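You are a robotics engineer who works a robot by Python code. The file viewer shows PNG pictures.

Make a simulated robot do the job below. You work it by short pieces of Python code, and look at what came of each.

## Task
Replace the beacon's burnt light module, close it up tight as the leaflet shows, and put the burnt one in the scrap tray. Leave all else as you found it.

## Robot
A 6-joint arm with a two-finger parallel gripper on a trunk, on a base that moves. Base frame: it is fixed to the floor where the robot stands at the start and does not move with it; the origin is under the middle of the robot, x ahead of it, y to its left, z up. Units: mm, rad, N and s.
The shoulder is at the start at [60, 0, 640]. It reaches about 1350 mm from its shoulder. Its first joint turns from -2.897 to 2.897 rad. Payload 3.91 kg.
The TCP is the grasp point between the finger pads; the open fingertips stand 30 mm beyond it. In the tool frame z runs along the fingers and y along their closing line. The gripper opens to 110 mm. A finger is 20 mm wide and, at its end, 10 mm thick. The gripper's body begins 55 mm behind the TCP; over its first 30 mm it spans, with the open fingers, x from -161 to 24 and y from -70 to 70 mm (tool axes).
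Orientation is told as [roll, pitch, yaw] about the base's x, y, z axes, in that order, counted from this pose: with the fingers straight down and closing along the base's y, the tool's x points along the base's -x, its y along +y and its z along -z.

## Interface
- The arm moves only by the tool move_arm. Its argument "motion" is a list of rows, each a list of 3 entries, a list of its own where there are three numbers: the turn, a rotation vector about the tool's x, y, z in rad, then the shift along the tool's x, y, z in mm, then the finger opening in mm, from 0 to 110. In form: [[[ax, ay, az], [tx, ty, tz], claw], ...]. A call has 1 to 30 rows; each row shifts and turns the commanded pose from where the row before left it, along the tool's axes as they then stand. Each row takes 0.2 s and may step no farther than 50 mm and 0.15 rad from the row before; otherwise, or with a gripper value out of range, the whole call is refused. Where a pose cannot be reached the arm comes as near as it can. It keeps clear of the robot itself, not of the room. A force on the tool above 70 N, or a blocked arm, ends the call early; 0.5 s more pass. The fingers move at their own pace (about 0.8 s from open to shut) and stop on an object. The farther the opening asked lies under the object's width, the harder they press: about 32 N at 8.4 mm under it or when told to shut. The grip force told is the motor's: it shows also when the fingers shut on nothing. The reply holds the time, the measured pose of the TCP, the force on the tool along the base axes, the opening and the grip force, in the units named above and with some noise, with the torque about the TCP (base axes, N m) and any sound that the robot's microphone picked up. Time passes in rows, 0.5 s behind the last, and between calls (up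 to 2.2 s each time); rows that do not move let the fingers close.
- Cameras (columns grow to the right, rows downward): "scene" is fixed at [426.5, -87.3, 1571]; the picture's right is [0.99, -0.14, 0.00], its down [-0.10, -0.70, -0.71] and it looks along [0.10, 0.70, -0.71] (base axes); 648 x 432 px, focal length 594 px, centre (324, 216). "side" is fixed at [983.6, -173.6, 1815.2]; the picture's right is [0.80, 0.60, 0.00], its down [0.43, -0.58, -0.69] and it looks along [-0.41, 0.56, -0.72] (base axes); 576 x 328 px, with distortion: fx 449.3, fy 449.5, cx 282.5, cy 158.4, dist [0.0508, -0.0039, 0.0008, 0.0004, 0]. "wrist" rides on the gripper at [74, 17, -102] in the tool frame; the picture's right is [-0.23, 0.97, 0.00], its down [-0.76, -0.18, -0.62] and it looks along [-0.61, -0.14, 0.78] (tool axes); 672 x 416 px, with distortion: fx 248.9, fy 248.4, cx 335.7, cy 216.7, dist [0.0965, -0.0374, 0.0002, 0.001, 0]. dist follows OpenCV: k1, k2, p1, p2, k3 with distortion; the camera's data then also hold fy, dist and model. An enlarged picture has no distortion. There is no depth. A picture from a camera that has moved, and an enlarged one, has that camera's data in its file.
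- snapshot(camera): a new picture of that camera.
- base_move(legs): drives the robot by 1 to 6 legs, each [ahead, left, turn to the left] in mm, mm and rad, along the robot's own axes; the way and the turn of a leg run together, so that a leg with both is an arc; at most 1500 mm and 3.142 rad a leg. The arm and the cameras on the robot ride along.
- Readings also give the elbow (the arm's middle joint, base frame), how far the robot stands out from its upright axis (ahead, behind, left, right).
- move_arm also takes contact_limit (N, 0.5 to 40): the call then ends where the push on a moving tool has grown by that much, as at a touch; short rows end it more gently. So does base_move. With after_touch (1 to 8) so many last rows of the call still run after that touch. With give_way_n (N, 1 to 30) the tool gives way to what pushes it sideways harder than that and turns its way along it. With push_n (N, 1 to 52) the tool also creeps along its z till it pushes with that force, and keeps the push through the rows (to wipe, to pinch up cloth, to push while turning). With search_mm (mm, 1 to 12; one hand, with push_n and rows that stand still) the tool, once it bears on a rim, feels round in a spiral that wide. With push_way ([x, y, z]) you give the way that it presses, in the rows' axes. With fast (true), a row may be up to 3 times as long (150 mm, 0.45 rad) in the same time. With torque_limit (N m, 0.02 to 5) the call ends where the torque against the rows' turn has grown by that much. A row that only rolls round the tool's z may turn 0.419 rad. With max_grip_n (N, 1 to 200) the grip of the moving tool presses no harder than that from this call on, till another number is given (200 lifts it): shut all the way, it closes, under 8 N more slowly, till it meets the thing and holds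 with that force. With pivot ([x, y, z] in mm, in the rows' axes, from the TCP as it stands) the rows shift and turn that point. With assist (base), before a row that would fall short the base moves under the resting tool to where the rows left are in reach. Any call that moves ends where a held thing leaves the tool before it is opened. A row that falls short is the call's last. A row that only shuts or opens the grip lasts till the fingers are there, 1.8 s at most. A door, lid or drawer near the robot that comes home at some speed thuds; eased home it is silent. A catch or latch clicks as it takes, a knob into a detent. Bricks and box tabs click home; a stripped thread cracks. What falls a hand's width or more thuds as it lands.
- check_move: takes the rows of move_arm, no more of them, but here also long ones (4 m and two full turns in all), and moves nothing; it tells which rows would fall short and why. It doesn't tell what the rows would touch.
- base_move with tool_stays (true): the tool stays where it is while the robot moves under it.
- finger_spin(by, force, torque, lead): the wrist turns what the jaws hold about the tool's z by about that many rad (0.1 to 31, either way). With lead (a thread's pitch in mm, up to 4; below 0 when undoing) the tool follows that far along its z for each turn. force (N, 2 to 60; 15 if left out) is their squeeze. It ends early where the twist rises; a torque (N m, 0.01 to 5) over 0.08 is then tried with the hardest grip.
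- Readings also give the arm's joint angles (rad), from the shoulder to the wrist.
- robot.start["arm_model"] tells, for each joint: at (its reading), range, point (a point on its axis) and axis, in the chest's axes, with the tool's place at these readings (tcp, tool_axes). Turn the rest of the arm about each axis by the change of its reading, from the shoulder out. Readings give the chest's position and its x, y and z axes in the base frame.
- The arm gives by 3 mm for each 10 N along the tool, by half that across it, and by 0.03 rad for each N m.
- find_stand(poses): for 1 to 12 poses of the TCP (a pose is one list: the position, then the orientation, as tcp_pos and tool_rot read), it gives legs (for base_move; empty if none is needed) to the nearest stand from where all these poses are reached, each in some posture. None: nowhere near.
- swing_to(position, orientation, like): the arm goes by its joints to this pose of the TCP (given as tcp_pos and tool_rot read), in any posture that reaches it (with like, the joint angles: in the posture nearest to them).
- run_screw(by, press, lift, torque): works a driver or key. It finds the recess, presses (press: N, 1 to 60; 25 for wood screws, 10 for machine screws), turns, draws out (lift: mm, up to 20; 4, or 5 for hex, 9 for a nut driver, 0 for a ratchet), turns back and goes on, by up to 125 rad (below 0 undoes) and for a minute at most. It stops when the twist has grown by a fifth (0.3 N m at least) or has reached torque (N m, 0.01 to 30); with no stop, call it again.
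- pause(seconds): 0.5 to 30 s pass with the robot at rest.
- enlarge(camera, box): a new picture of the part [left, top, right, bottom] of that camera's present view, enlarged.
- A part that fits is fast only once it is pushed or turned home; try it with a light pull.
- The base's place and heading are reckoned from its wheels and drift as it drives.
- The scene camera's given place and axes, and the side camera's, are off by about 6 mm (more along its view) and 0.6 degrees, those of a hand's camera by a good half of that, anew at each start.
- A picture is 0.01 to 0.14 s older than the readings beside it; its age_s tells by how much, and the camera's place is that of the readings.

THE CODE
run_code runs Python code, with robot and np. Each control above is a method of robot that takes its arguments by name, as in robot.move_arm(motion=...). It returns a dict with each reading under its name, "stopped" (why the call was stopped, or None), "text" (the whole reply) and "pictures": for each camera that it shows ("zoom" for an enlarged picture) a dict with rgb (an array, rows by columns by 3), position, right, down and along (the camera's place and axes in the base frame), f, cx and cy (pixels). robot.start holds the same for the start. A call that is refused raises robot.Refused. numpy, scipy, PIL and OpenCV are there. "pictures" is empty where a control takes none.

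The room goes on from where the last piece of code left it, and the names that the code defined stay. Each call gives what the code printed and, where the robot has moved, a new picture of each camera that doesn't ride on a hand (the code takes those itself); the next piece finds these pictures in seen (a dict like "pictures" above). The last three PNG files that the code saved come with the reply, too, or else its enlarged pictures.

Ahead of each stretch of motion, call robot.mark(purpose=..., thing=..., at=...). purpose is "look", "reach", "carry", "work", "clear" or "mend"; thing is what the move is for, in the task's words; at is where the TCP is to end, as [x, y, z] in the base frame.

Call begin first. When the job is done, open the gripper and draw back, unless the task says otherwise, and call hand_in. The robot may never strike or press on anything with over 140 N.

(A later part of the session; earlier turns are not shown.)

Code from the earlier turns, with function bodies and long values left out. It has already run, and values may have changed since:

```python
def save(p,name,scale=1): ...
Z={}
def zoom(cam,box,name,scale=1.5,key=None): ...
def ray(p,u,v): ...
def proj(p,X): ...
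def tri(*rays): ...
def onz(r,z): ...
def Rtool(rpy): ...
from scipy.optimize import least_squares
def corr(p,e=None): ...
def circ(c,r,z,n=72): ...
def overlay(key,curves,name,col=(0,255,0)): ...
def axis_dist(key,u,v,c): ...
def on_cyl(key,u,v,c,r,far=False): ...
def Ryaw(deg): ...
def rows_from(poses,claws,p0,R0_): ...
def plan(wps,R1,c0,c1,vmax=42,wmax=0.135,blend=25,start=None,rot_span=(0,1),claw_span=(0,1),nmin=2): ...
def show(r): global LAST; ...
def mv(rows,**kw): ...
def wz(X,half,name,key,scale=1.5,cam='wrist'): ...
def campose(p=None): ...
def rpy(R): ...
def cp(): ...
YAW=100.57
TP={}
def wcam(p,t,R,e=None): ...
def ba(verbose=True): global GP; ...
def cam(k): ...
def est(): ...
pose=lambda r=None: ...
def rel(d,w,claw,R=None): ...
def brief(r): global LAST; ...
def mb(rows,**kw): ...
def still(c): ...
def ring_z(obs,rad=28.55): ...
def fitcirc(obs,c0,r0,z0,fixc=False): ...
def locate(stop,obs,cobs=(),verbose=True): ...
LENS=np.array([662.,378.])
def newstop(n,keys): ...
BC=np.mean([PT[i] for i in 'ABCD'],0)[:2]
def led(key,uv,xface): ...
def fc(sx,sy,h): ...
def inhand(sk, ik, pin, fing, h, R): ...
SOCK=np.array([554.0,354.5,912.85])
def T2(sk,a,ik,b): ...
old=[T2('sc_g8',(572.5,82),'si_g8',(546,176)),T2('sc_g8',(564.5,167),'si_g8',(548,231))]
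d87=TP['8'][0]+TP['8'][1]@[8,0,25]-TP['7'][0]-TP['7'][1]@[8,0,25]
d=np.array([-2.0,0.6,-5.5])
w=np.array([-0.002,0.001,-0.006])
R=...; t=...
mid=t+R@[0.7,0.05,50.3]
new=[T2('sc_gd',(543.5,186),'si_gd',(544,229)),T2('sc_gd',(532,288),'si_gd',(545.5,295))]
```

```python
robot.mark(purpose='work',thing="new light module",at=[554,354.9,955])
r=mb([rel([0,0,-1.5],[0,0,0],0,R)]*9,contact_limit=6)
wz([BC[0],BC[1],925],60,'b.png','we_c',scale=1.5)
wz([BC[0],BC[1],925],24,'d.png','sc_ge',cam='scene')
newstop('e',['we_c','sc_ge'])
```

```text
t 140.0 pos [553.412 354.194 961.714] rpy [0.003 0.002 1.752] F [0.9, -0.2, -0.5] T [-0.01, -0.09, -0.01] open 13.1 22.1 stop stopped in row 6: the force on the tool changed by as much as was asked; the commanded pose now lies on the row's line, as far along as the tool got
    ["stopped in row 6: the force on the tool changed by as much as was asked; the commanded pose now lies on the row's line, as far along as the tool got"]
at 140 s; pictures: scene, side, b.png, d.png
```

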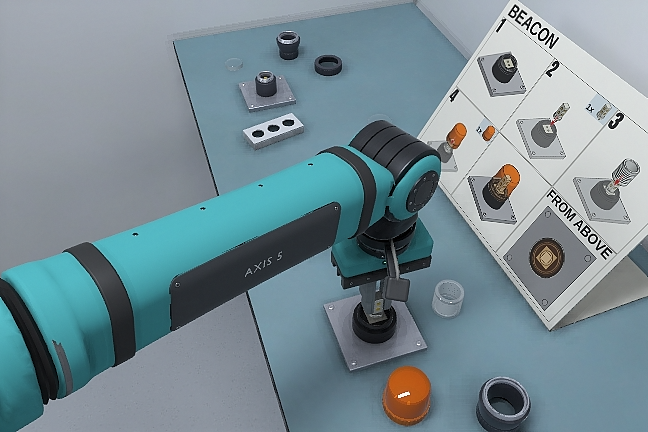

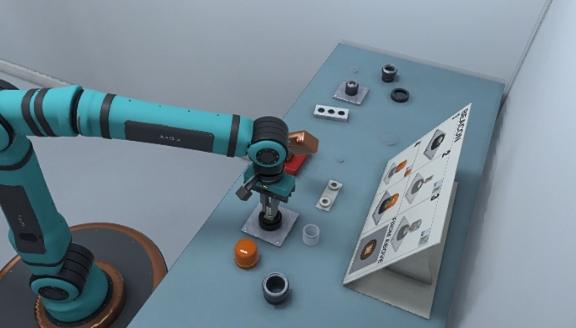

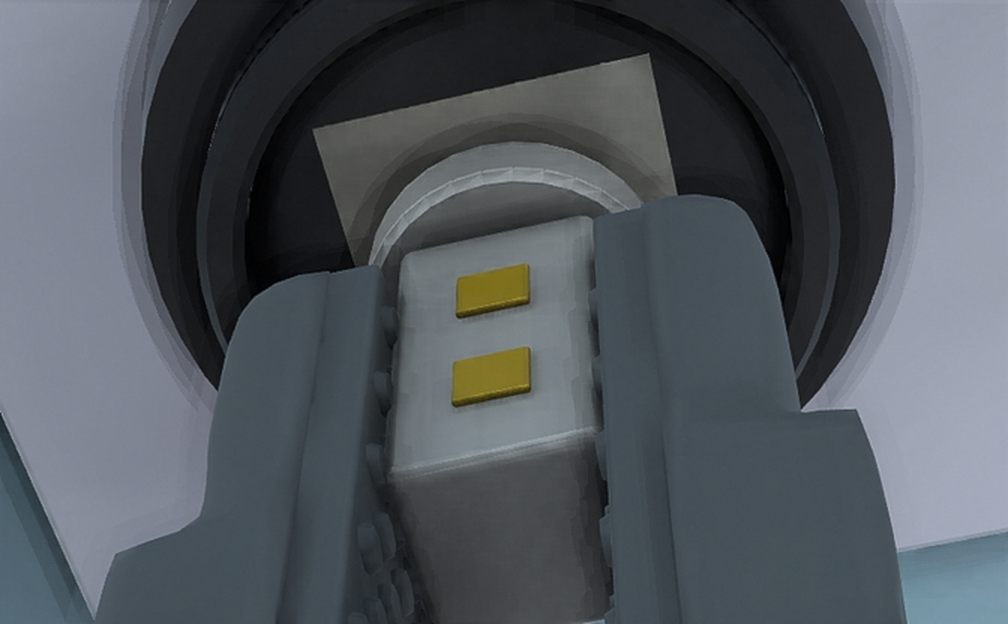

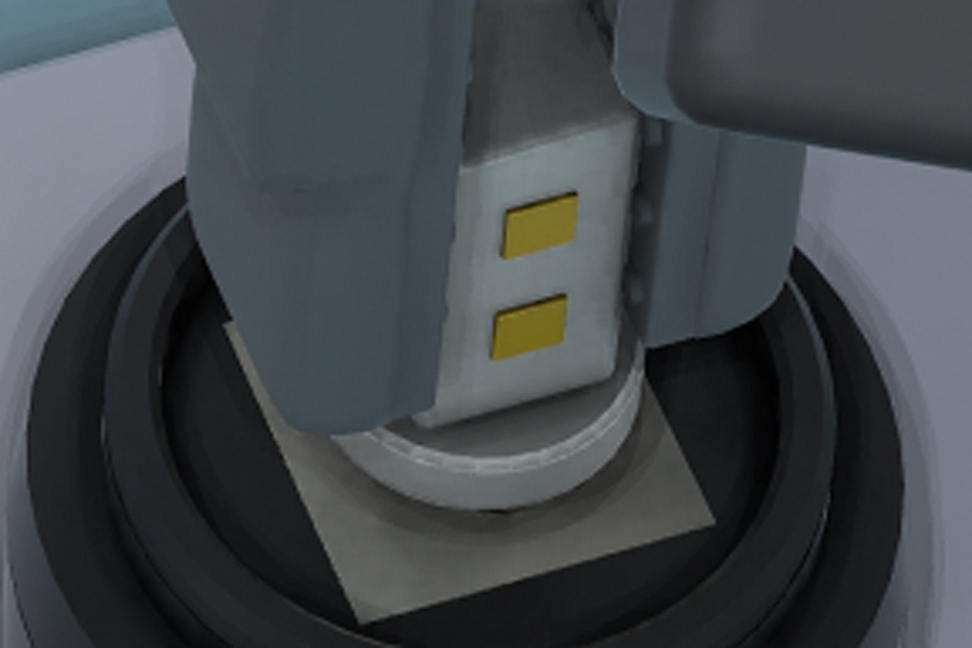

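```python
r=mb([rel([0,0,-1.6],[0,0,0],0,R)]*10,contact_limit=24)
wz([BC[0],BC[1],927],60,'b.png','wf_c',scale=1.5)
wz([BC[0],BC[1],925],24,'d.png','sc_gf',cam='scene')
wz([BC[0],BC[1],925],24,'c.png','si_gf',cam='side',scale=2)
newstop('f',['wf_c','sc_gf','si_gf'])
```

```text
t 142.2 pos [553.112 354.567 955.659] rpy [-0.    -0.004  1.755] F [2.6, 3.7, 21.4] T [0.09, -0.05, 0.0] open 13.1 21.6 stop None
    ['heard: snap']
at 142 s; pictures: scene, side, b.png, d.png, c.png
```

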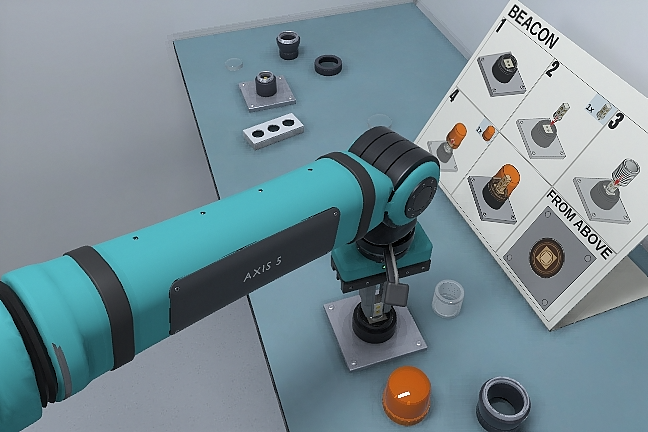

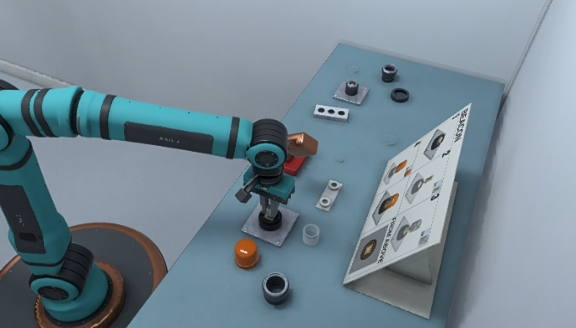

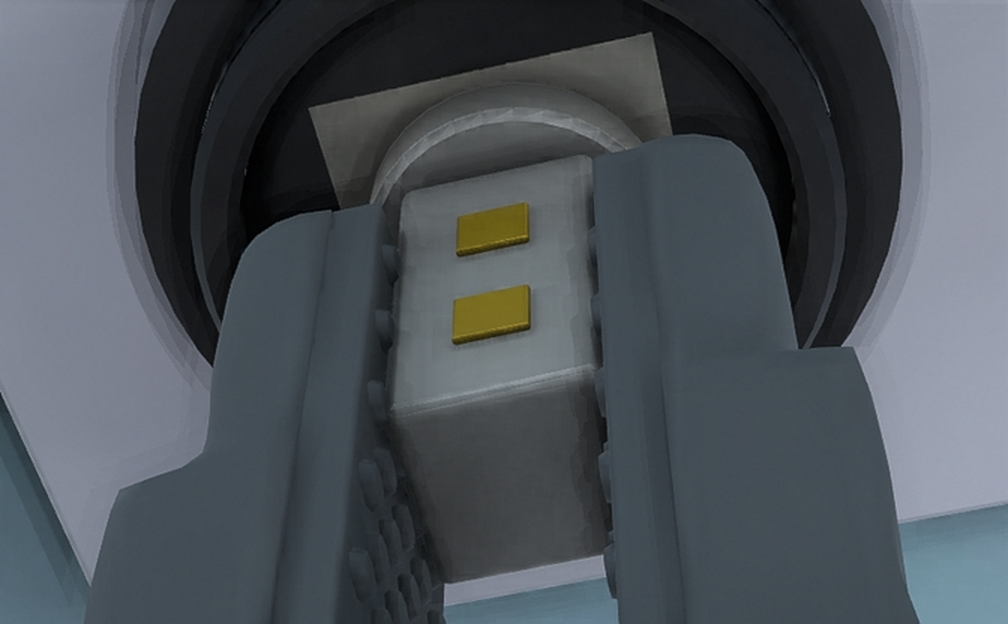

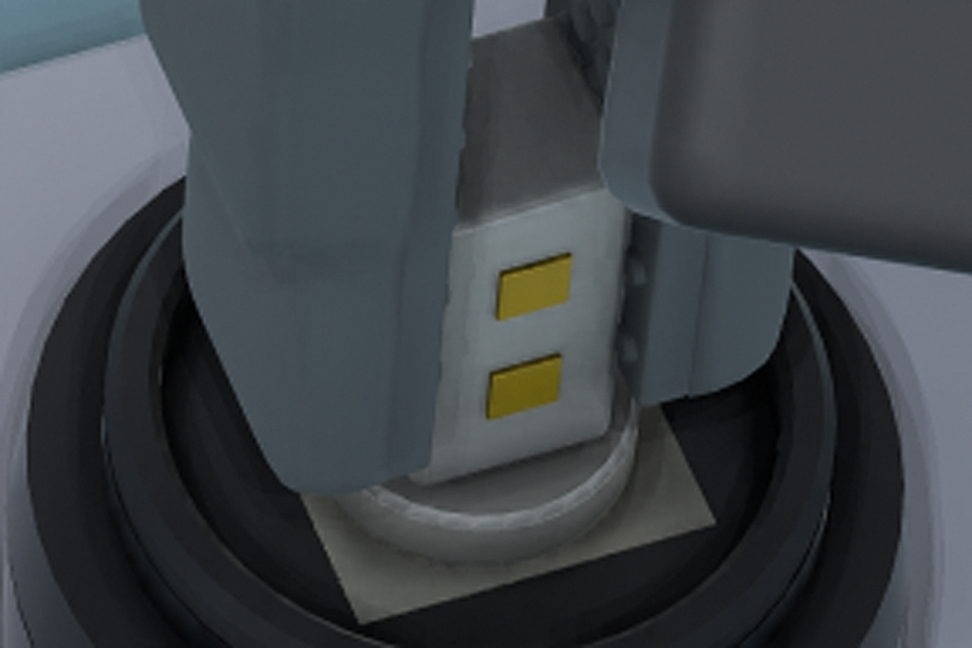

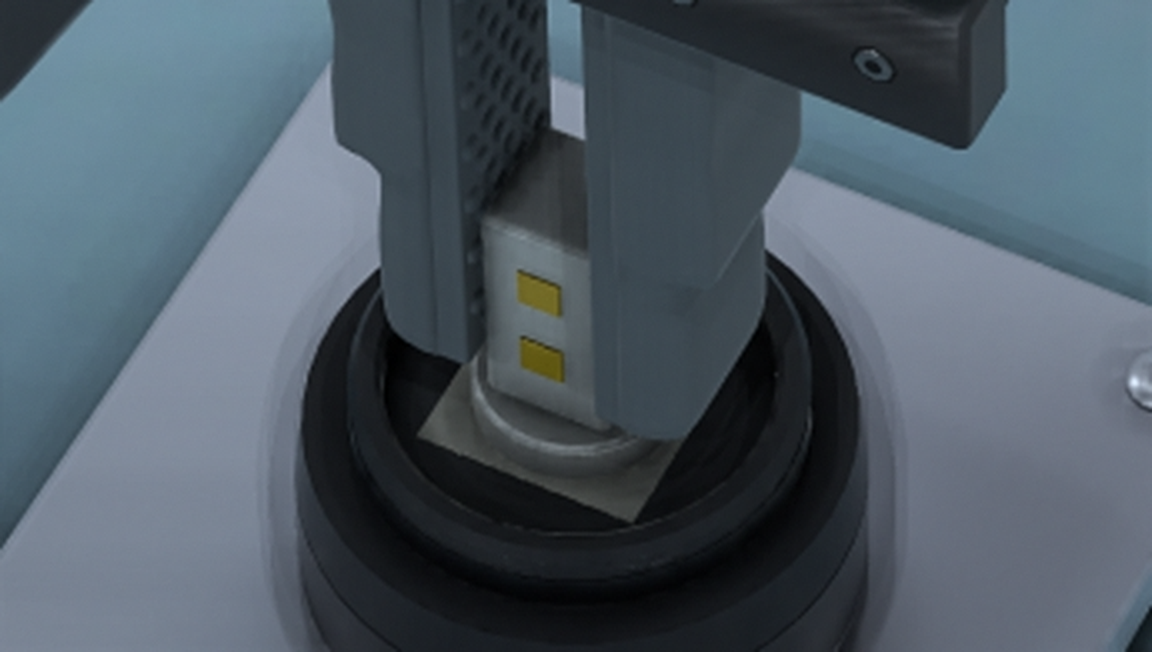

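```python
new=[T2('sc_gf',(533.5,286),'si_gf',(539.5,293.5)),T2('sc_gf',(524,386),'si_gf',(542.5,359.5))]
print('offset to old seated',new[0]-old[0]+d87,new[1]-old[1]+d87)
r=mb([rel([0,0,6],[0,0,0],0,R),rel([0,0,4],[0,0,0],0,R),rel([0,0,1.5],[0,0,0],0,R)])
wz([BC[0],BC[1],925],24,'d.png','sc_t',cam='scene')
wz([LENS[0],LENS[1],900],48,'c.png','si_lens',cam='side',scale=2)
```

```text
offset to old seated [ 0.192 -0.269 -0.51 ] [ 0.2   -0.187 -0.537]
t 143.1 pos [553.531 353.876 955.693] rpy [ 0.    -0.001  1.754] F [3.4, 0.0, -1.6] T [0.04, -0.17, 0.02] open 13.1 21.6 stop None
at 143 s; pictures: scene, side, d.png, c.png
```

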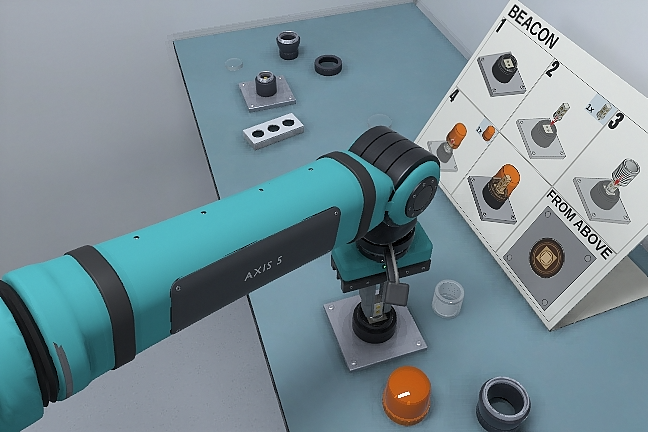

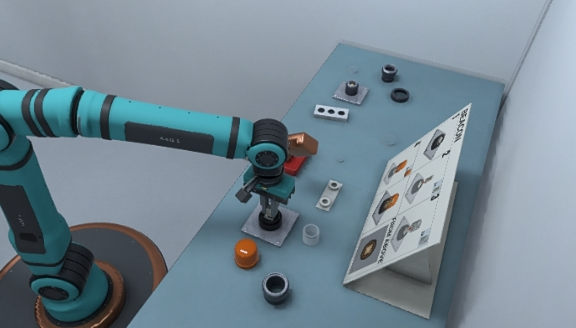

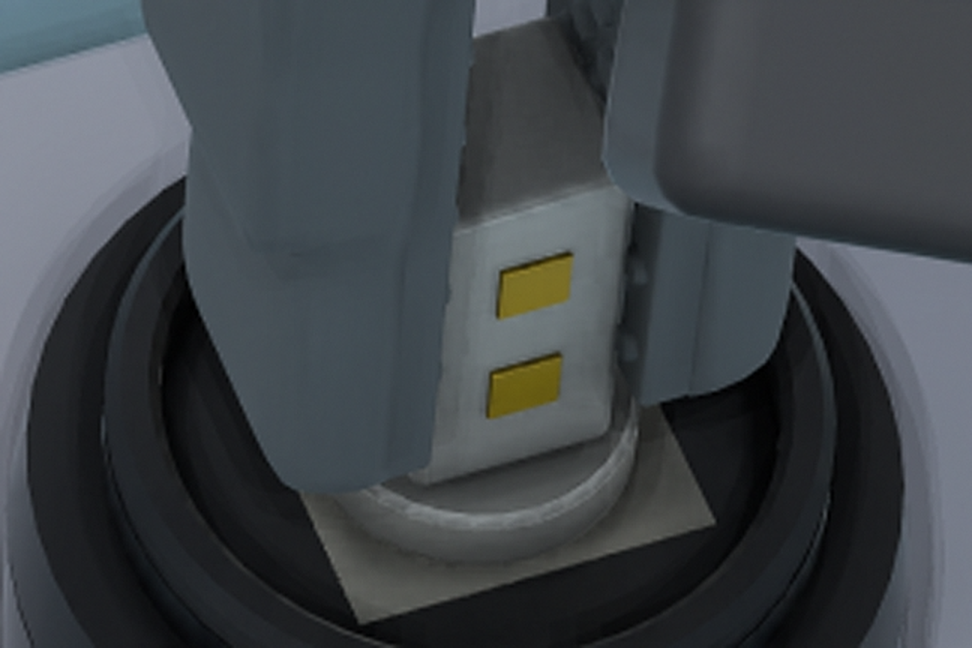

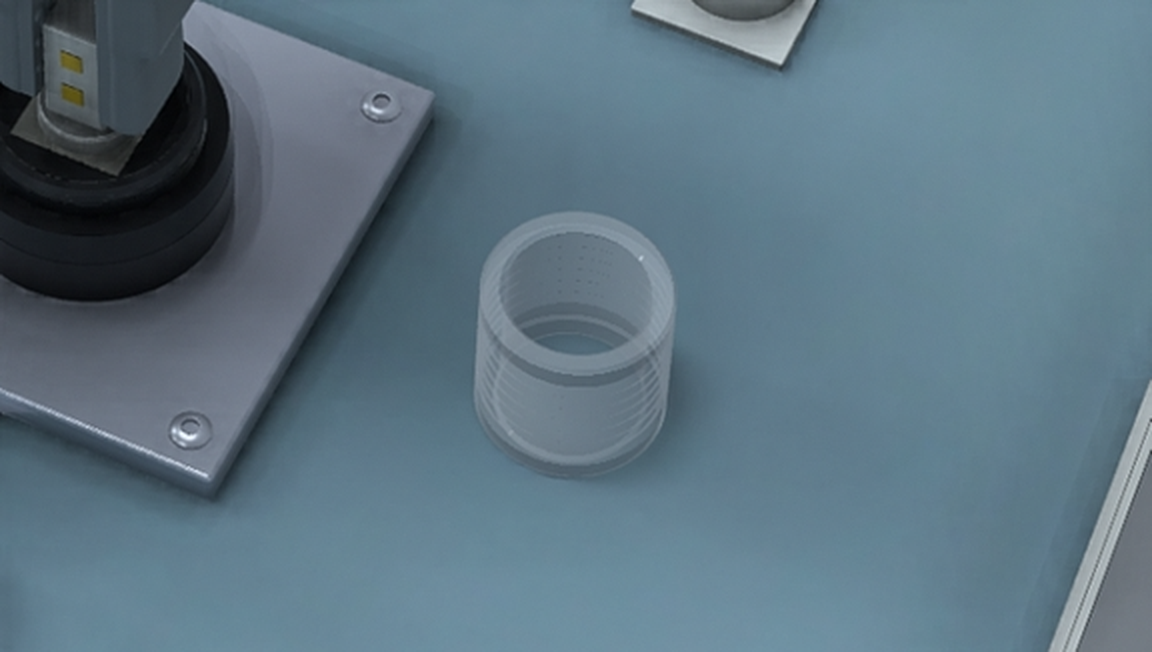

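```python
x,e=fitcirc([('sc_lens',487,177),('sc_lens',370,266),('sc_lens',634,296),('sc_lens',518,387),('si_lens',577,212),('si_lens',480,292),('si_lens',675,297),('si_lens',578,376)],LENS,19.75,916.5); print(x,e)
LENS=x[:2].copy()
robot.mark(purpose='clear',thing="new light module",at=[554,354,995])
r=mb([still(32)])
robot.mark(purpose='reach',thing="beacon's inner lens",at=[float(LENS[0]),float(LENS[1]),921])
t,R=est()
rows=plan([[t[0],t[1],1003],[LENS[0],LENS[1],1003],[LENS[0],LENS[1],958]],Rtool([0,0.001,np.radians(YAW)]),32,56,vmax=36,blend=[18,35],claw_span=(0.1,0.6))
r=mb(rows)
wz([LENS[0]-25,LENS[1]-10,895],170,'a.png','wg_b',scale=2)
wz([BC[0],BC[1],925],40,'b.png','sc_new',cam='scene')
newstop('g',['wg_b'])
```

```text
[662.161 375.384  19.886 915.965] 0.2455333175490182
t 143.7 pos [552.729 354.209 955.839] rpy [0.003 0.002 1.754] F [0.0, -0.5, -0.3] T [0.01, 0.03, 0.01] open 32.1 0.1 stop None
    ['mean force: [1.36, -0.03, -0.52]']
t 145.7 pos [662.232 373.69  957.619] rpy [0.005 0.002 1.755] F [-0.5, -0.1, 0.1] T [-0.05, -0.01, 0.02] open 55.2 0.1 stop None
at 146 s; pictures: scene, side, a.png, b.png
```

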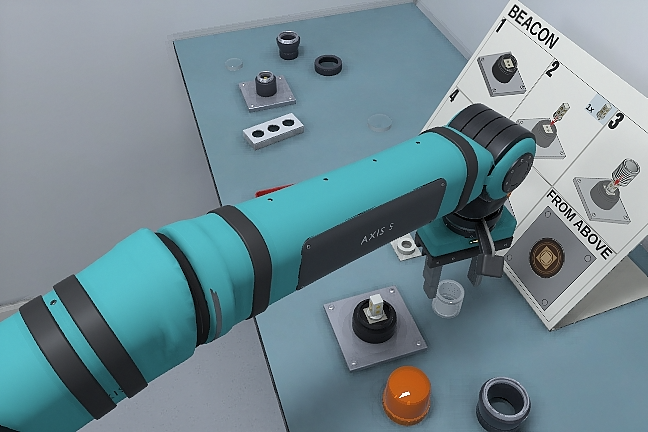

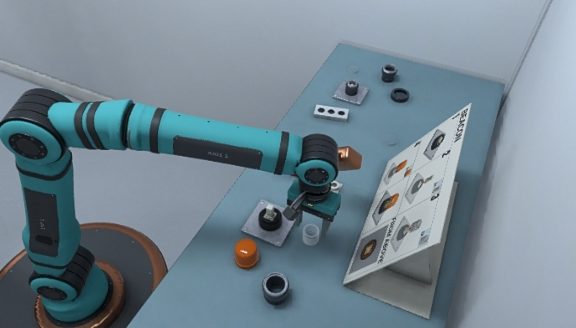

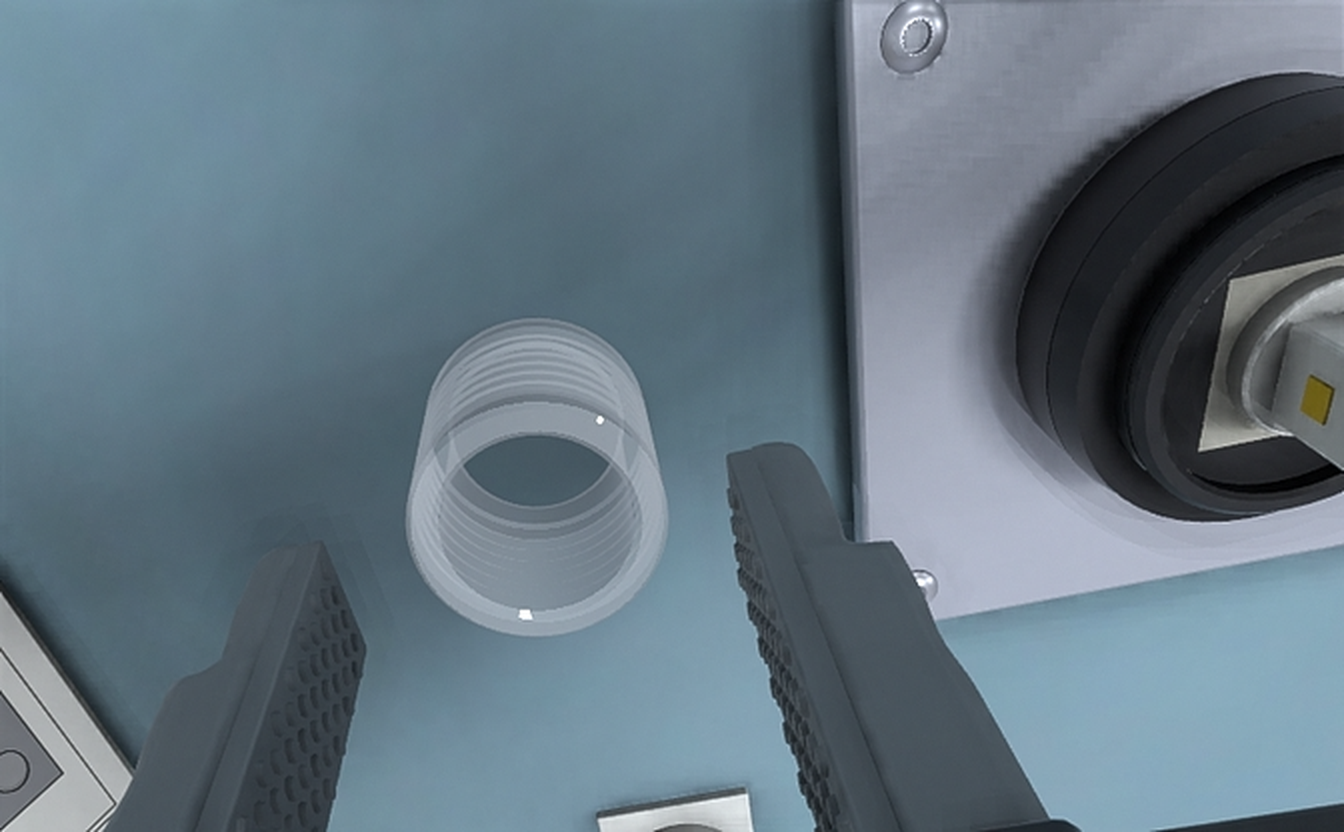

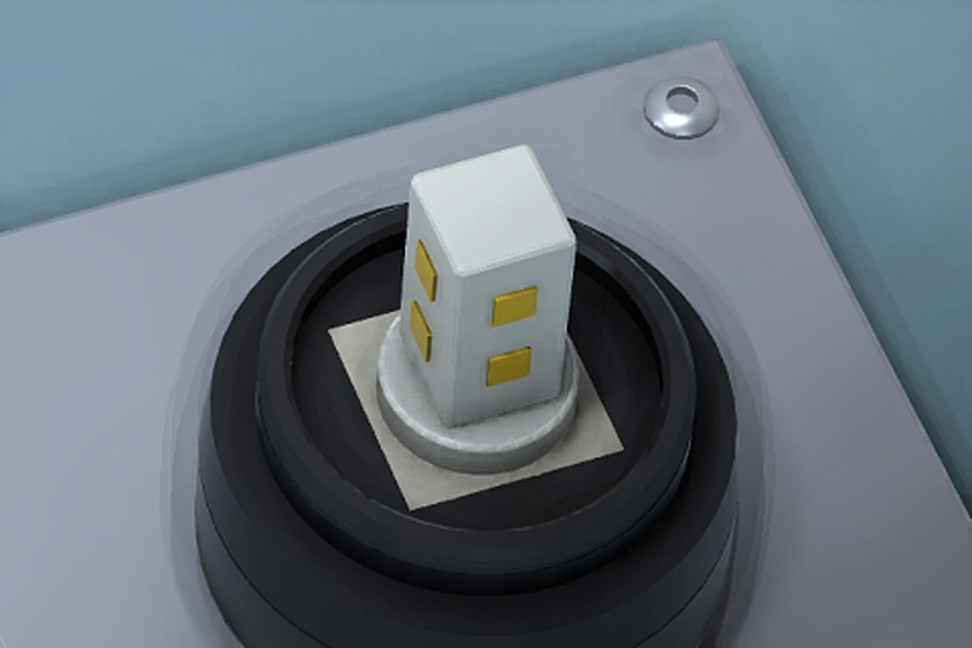

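```python
t,R=locate('g',[('wg_b','C',915,36),('wg_b','h1',747,794),('wg_b','h2',598,818),('wg_b','s2',1227,279)])
x,e=fitcirc([('sc_lens',487,177),('sc_lens',370,266),('sc_lens',634,296),('sc_lens',518,387),('si_lens',577,212),('si_lens',480,292),('si_lens',675,297),('si_lens',578,376),('wg_b',406,522),('wg_b',668,518),('wg_b',535,636)],LENS,19.75,916.5); print(x,e)
LENS=x[:2].copy()
tg=np.array([LENS[0]+0.9,LENS[1]-0.3,921.5])
rows=plan([[tg[0],tg[1],942],tg],Rtool([0.001,0.001,np.radians(YAW)]),56,48,vmax=16,blend=5,start=(t,R),rot_span=(0,0.6))
r=mb(rows+[still(0)],max_grip_n=10)
wz([LENS[0]-25,LENS[1]-10,895],200,'a.png','wh_b',scale=2)
t,R=est()
wz(t+R@[0,0,25],85,'b.png','wh_c',scale=2)
newstop('h',['wh_b','wh_c'])
```

```text
stop g [662.755 374.583 957.172] [0.005 0.002 1.754] res 1.48
[662.168 375.421  19.921 915.991] 0.3085727441256587
t 148.1 pos [662.828 374.442 922.965] rpy [-0.004  0.001  1.754] F [0.4, -0.2, 0.3] T [0.01, -0.03, -0.04] open 39.4 9.1 stop None
at 148 s; pictures: scene, side, a.png, b.png
```

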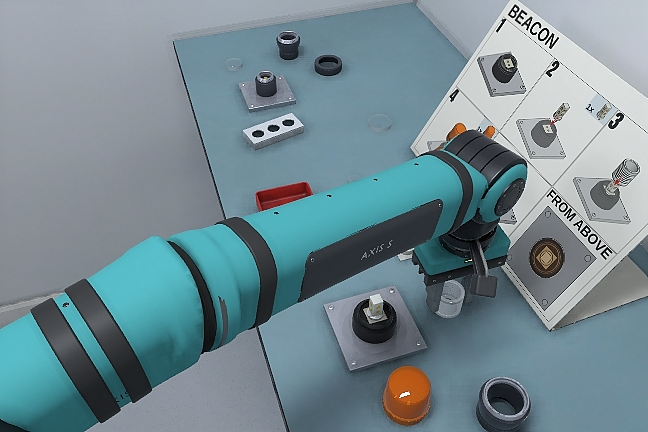

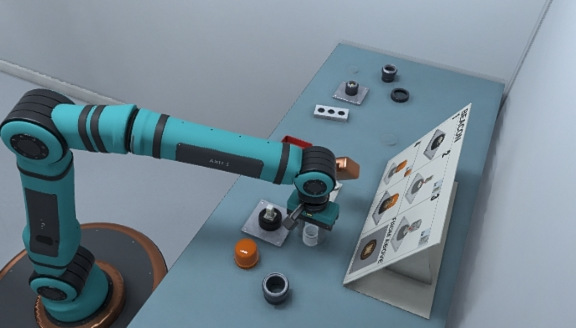

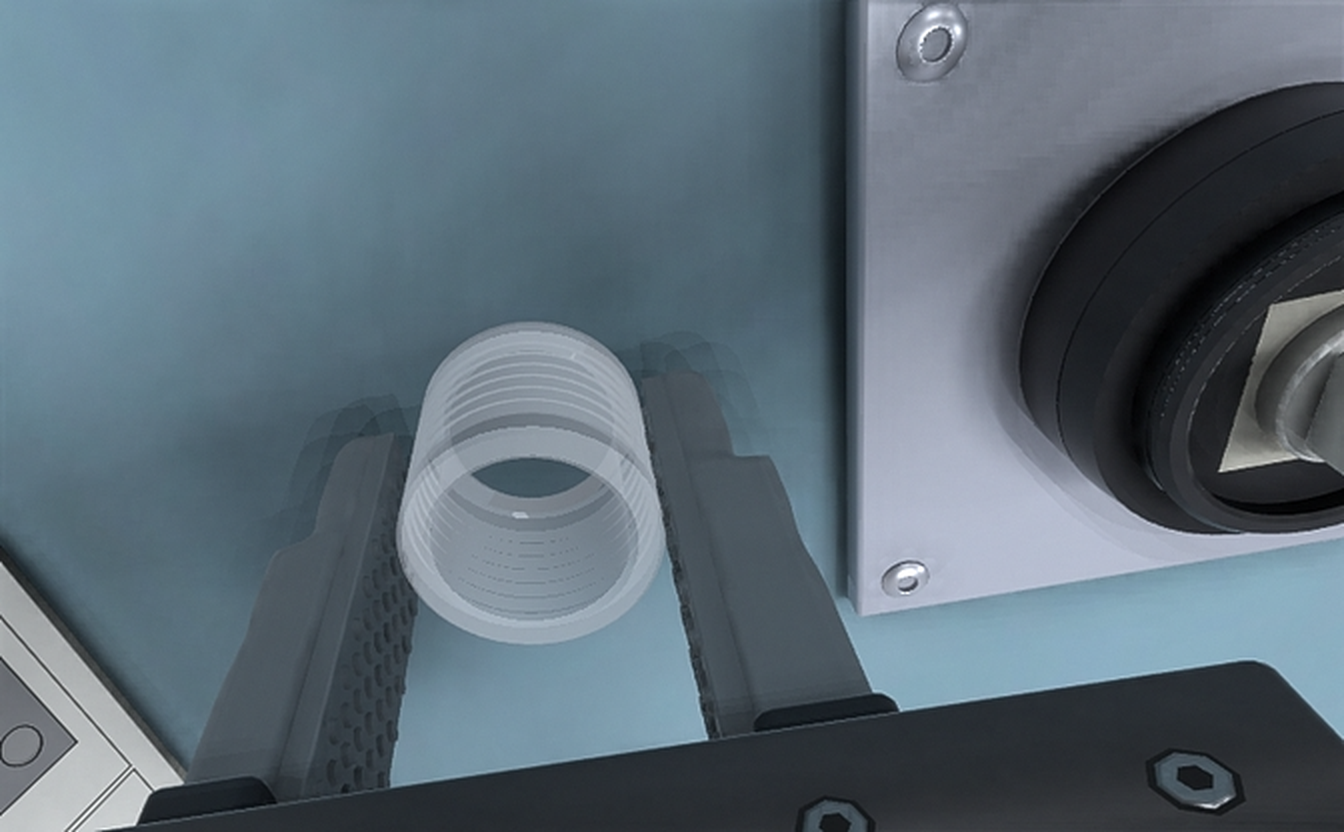

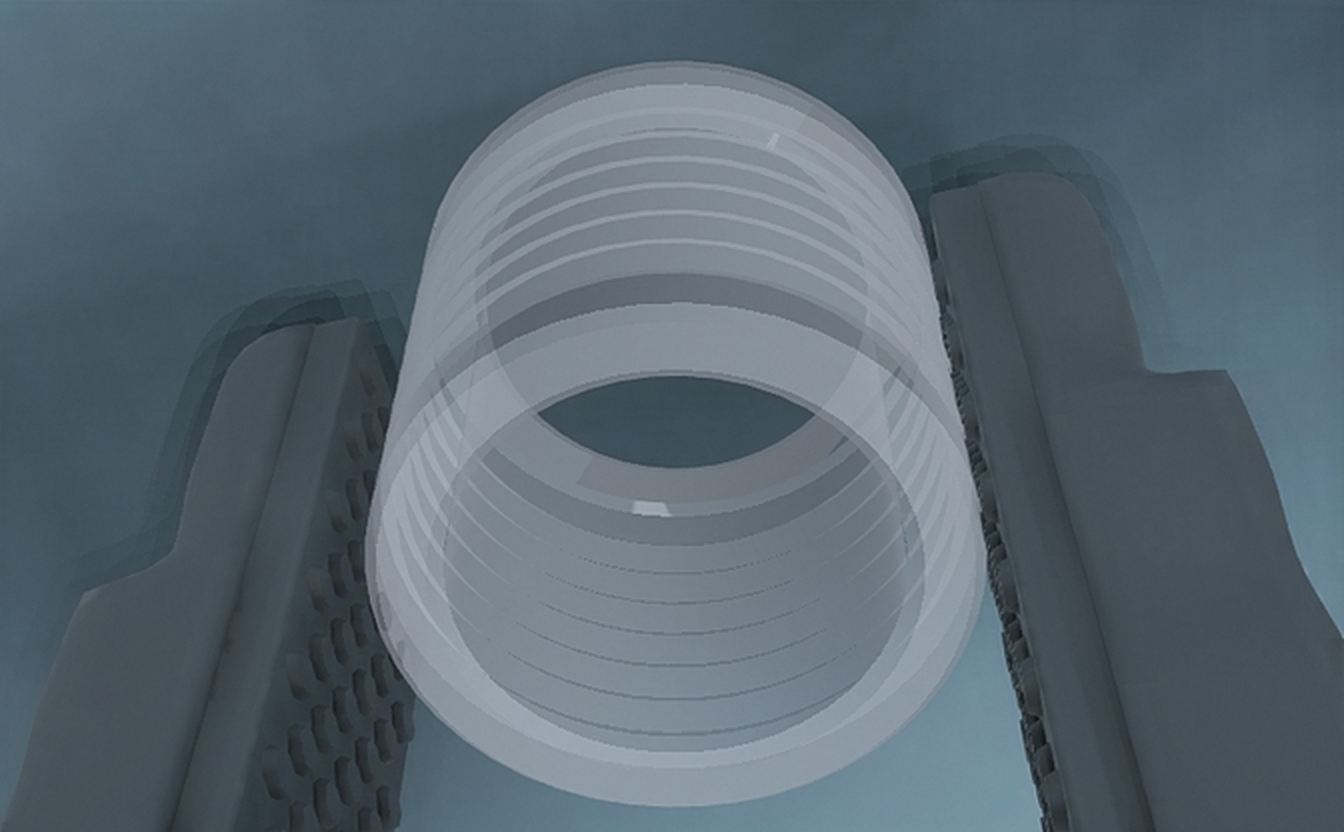

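```python
t,R=locate('h',[('wh_b','C',935,44),('wh_b','D',907,579),('wh_b','s2',1268,305)])
x,e=fitcirc([('wh_c',366,550),('wh_c',987,545),('wh_c',680,806),('wh_c',680,303),('wh_c',450,722),('wh_c',900,728)],LENS,19.9,916); print('top',x,e)
top=np.array([x[0],x[1],x[3]])
def fitc_fixed(obs,z,r0,c0):
    s=least_squares(lambda c:[np.linalg.norm(onz(ray(cam(k),u,v),z)[:2]-c[:2])-c[2] for k,u,v in obs],[c0[0],c0[1],r0]); return s.x,np.abs(s.fun).max()
xt,e=fitc_fixed([('wh_c',366,550),('wh_c',987,545),('wh_c',680,806),('wh_c',680,303)],916.0,19.9,LENS); print('top',xt,e)
xb,e=fitc_fixed([('wh_c',680,61),('wh_c',500,128),('wh_c',850,122),('wh_c',680,516)],879.2,19.9,LENS); print('bottom',xb,e)
Lb=R.T@(np.array([xt[0],xt[1],879.2])-t); Lax=R.T@np.array([0,0,-1.]); print('lens bottom in tool',Lb,Lax)
RL=R.copy()
CEN=np.array([553.9,354.4])
tg=np.array([CEN[0],CEN[1],955])-RL@Lb
robot.mark(purpose='carry',thing="beacon's inner lens",at=[float(tg[0]),float(tg[1]),957])
rows=plan([[t[0],t[1],1016],[tg[0]-1,tg[1],1016],[tg[0]-1,tg[1],tg[2]]],RL,0,0,vmax=34,blend=[40,14],start=(t,R))
r=mb(rows)
wz([BC[0],BC[1]-20,900],160,'a.png','wi_b',scale=2)
wz([BC[0],BC[1],945],54,'b.png','sc_gi',cam='scene')
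newstop('i',['wi_b','sc_gi'])
```

```text
stop h [662.855 374.418 923.206] [-0.004  0.001  1.753] res 1.9
top [ 659.55   308.676    2.332 1007.538] 0.06674493214972921
top [662.589 376.064  20.029] 0.0009188346288340199
bottom [662.509 376.397  20.077] 0.059304642217661296
lens bottom in tool [-1.697  0.159 44.004] [-0.001  0.004  1.   ]
t 150.3 pos [554.176 352.008 998.29 ] rpy [-0.005  0.001  1.754] F [0.3, -0.8, 0.8] T [0.01, 0.01, 0.0] open 39.4 8.7 stop None
at 150 s; pictures: scene, side, a.png, b.png
```

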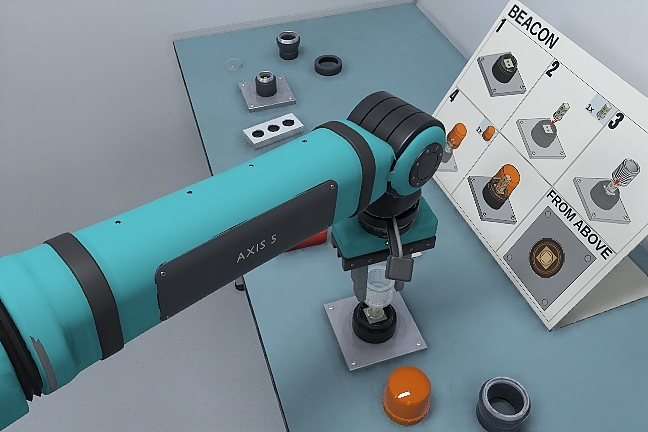

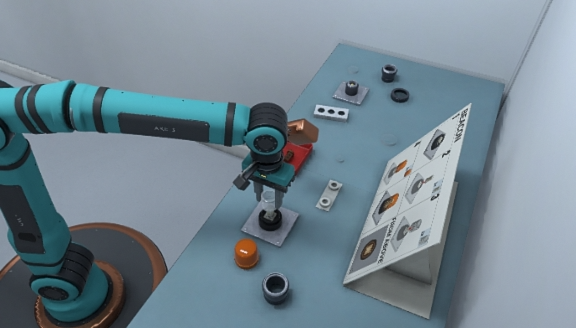

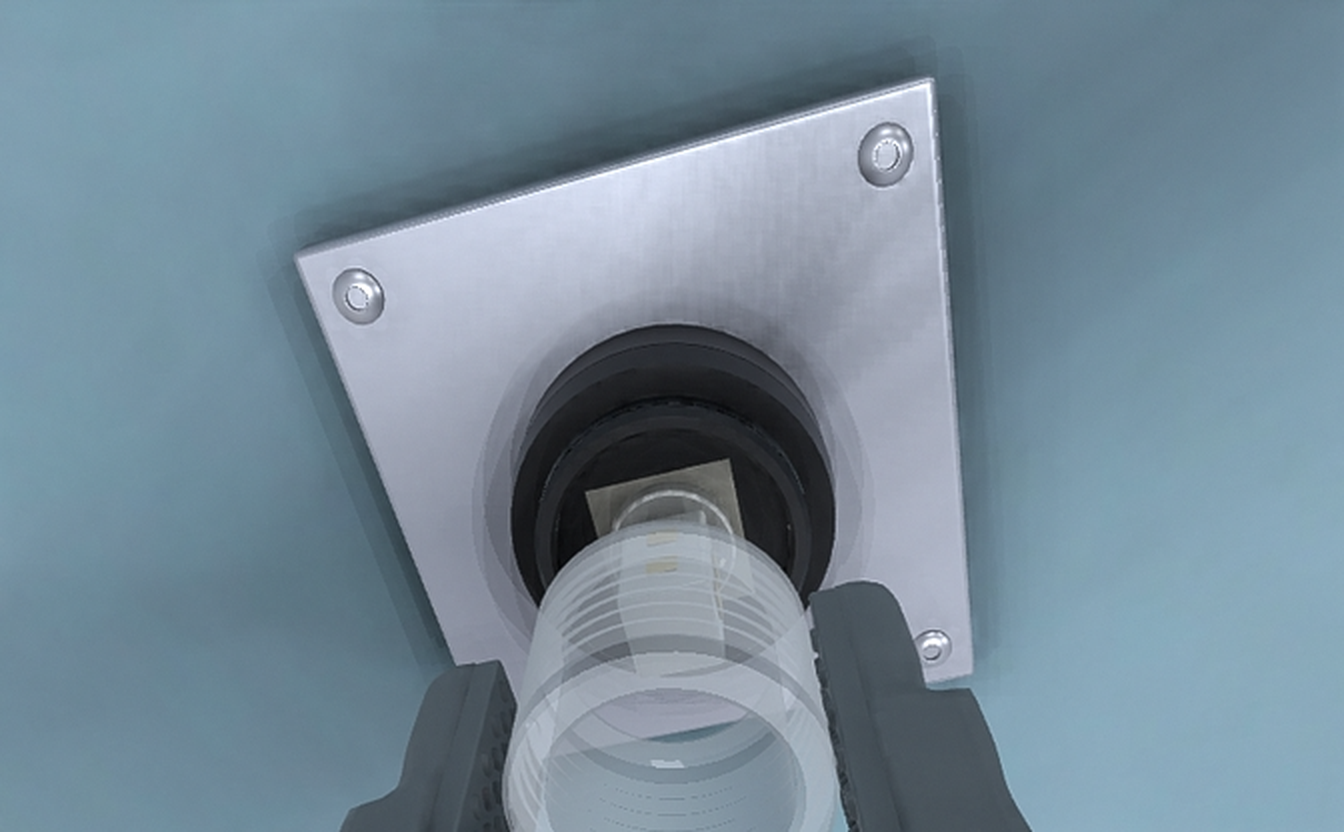

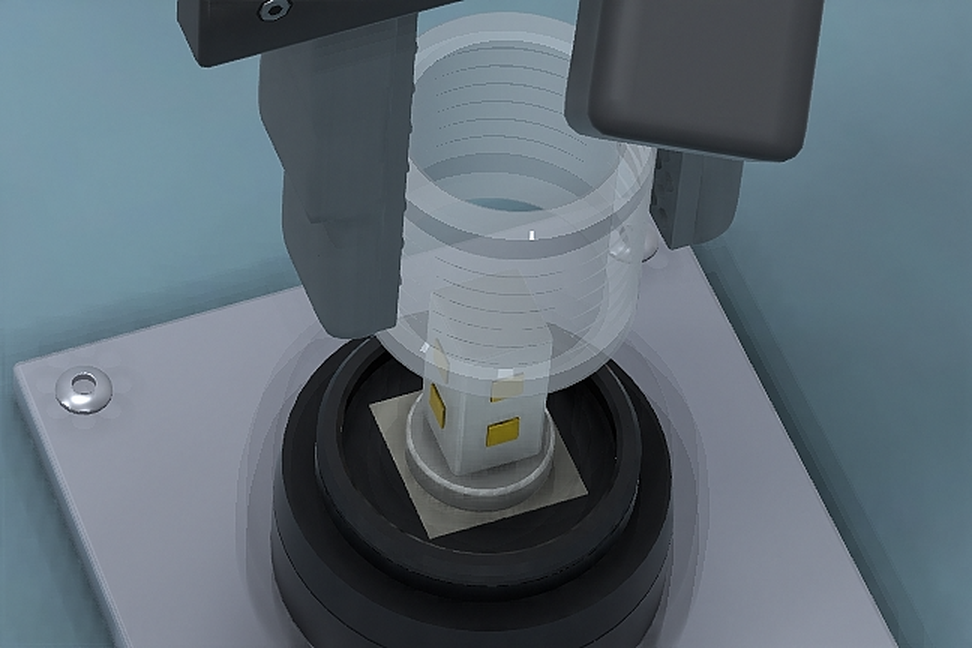

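```python
t,R=locate('i',[('wi_b','B',886,155),('wi_b','C',357,297),('wi_b','A',932,650),('wi_b','s1',729,459),('wi_b','s2',585,490)],[('foot','wi_b',672,324)])
print('lens bottom',t+R@Lb)
tg=np.array([CEN[0]+0.9,CEN[1]-0.4,920.5])-RL@Lb
rows=plan([tg],RL,0,0,vmax=12,start=(t,R))
r=mb(rows,contact_limit=4)
wz([BC[0],BC[1]-25,900],170,'a.png','wj_b',scale=2)
wz([BC[0],BC[1],922],36,'b.png','sc_gj',cam='scene')
wz([BC[0],BC[1],925],30,'c.png','si_gj',cam='side',scale=2)
newstop('j',['wj_b','sc_gj','si_gj'])
```

```text
stop i [554.27  351.85  998.531] [-0.005  0.001  1.754] res 1.46
lens bottom [554.019 353.466 954.523]
t 152.2 pos [553.4   353.16  963.701] rpy [-0.004  0.002  1.755] F [0.6, 0.2, 1.1] T [-0.02, 0.0, -0.05] open 39.4 9.3 stop None
at 152 s; pictures: scene, side, a.png, b.png, c.png
```

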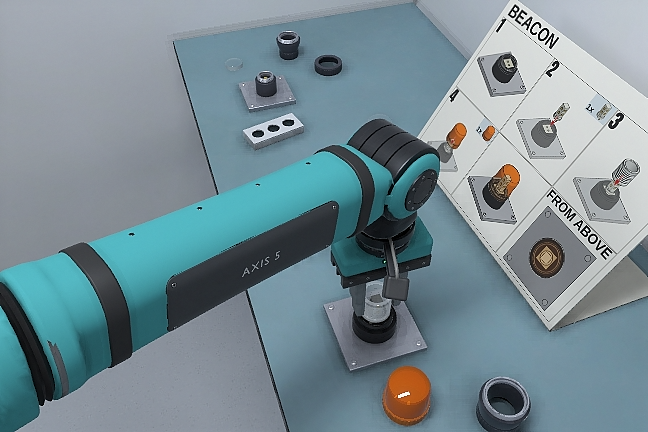

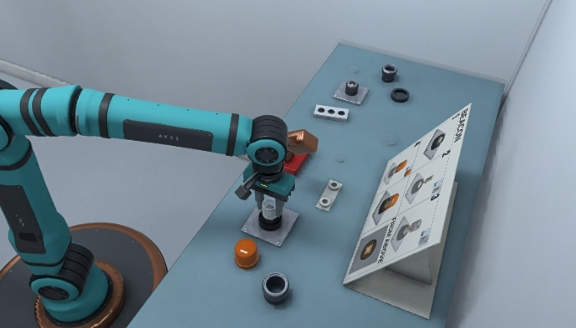

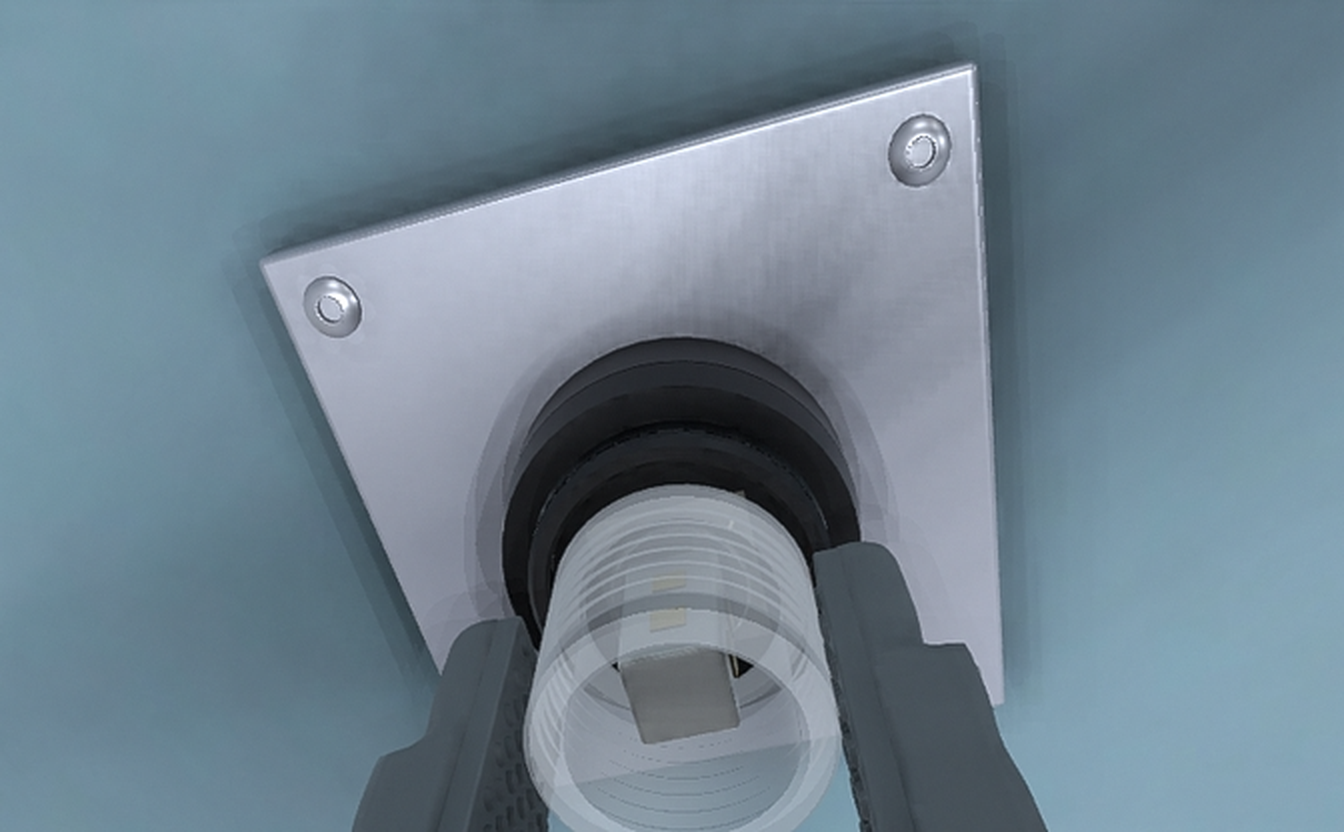

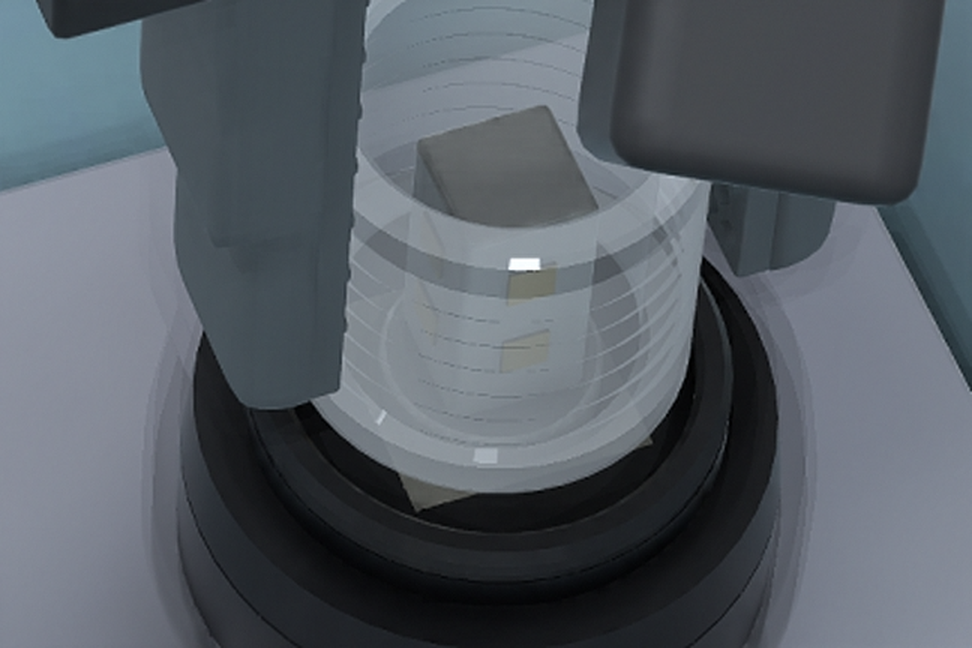

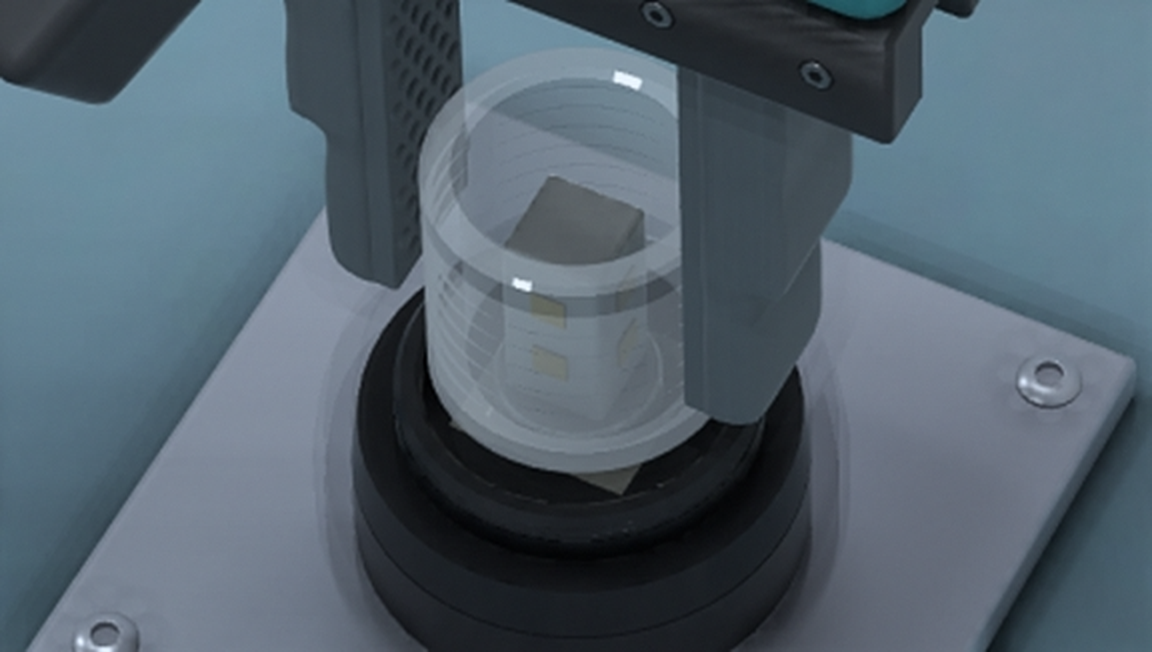

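```python
t,R=locate('j',[('wj_b','B',921,152),('wj_b','C',330,308),('wj_b','s1',743,491)],[('foot','wj_b',682,337)])
b1=t+R@Lb; print('lens bottom',b1)
def fit_fixed_r(obs,r0,x0):
    s=least_squares(lambda c:[np.linalg.norm(onz(ray(cam(k),u,v),c[2])[:2]-c[:2])-r0 for k,u,v in obs],x0); return s.x,np.abs(s.fun).max()
b2,e=fit_fixed_r([('sc_gj',505,493),('sc_gj',380,458),('sc_gj',650,440),('si_gj',575,472),('si_gj',470,441),('si_gj',680,441),('wj_b',682,484),('wj_b',590,519),('wj_b',780,524)],19.95,b1); print(b2,e)
b=(b1+b2)/2
d=np.array([CEN[0]-b[0],CEN[1]-b[1],-2.0]); print(d)
if np.linalg.norm(d[:2])<1.2:
    r=mb([rel(d,[0,0,0],0,R)]+[rel([0,0,-1.1],[0,0,0],0,R)]*8,contact_limit=3)
    wz([BC[0],BC[1]-25,900],170,'a.png','wk_b',scale=2)
    wz([BC[0],BC[1],922],36,'b.png','sc_gk',cam='scene')
    wz([BC[0],BC[1],925],30,'c.png','si_gk',cam='side',scale=2)
    newstop('k',['wk_b','sc_gk','si_gk'])
```

```text
stop j [553.764 354.007 963.989] [-0.004  0.002  1.755] res 1.36
lens bottom [553.499 355.608 919.982]
[553.929 354.927 921.372] 0.5164660310532412
[ 0.186 -0.868 -2.   ]
t 154.4 pos [553.961 353.378 957.282] rpy [-0.004  0.003  1.754] F [0.4, -1.0, -1.0] T [-0.02, -0.01, -0.01] open 39.4 8.8 stop stopped in row 9: the force on the tool changed by as much as was asked; the commanded pose now lies on the row's line, as far along as the tool got
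    ["stopped in row 9: the force on the tool changed by as much as was asked; the commanded pose now lies on the row's line, as far along as the tool got"]
at 154 s; pictures: scene, side, a.png, b.png, c.png
```

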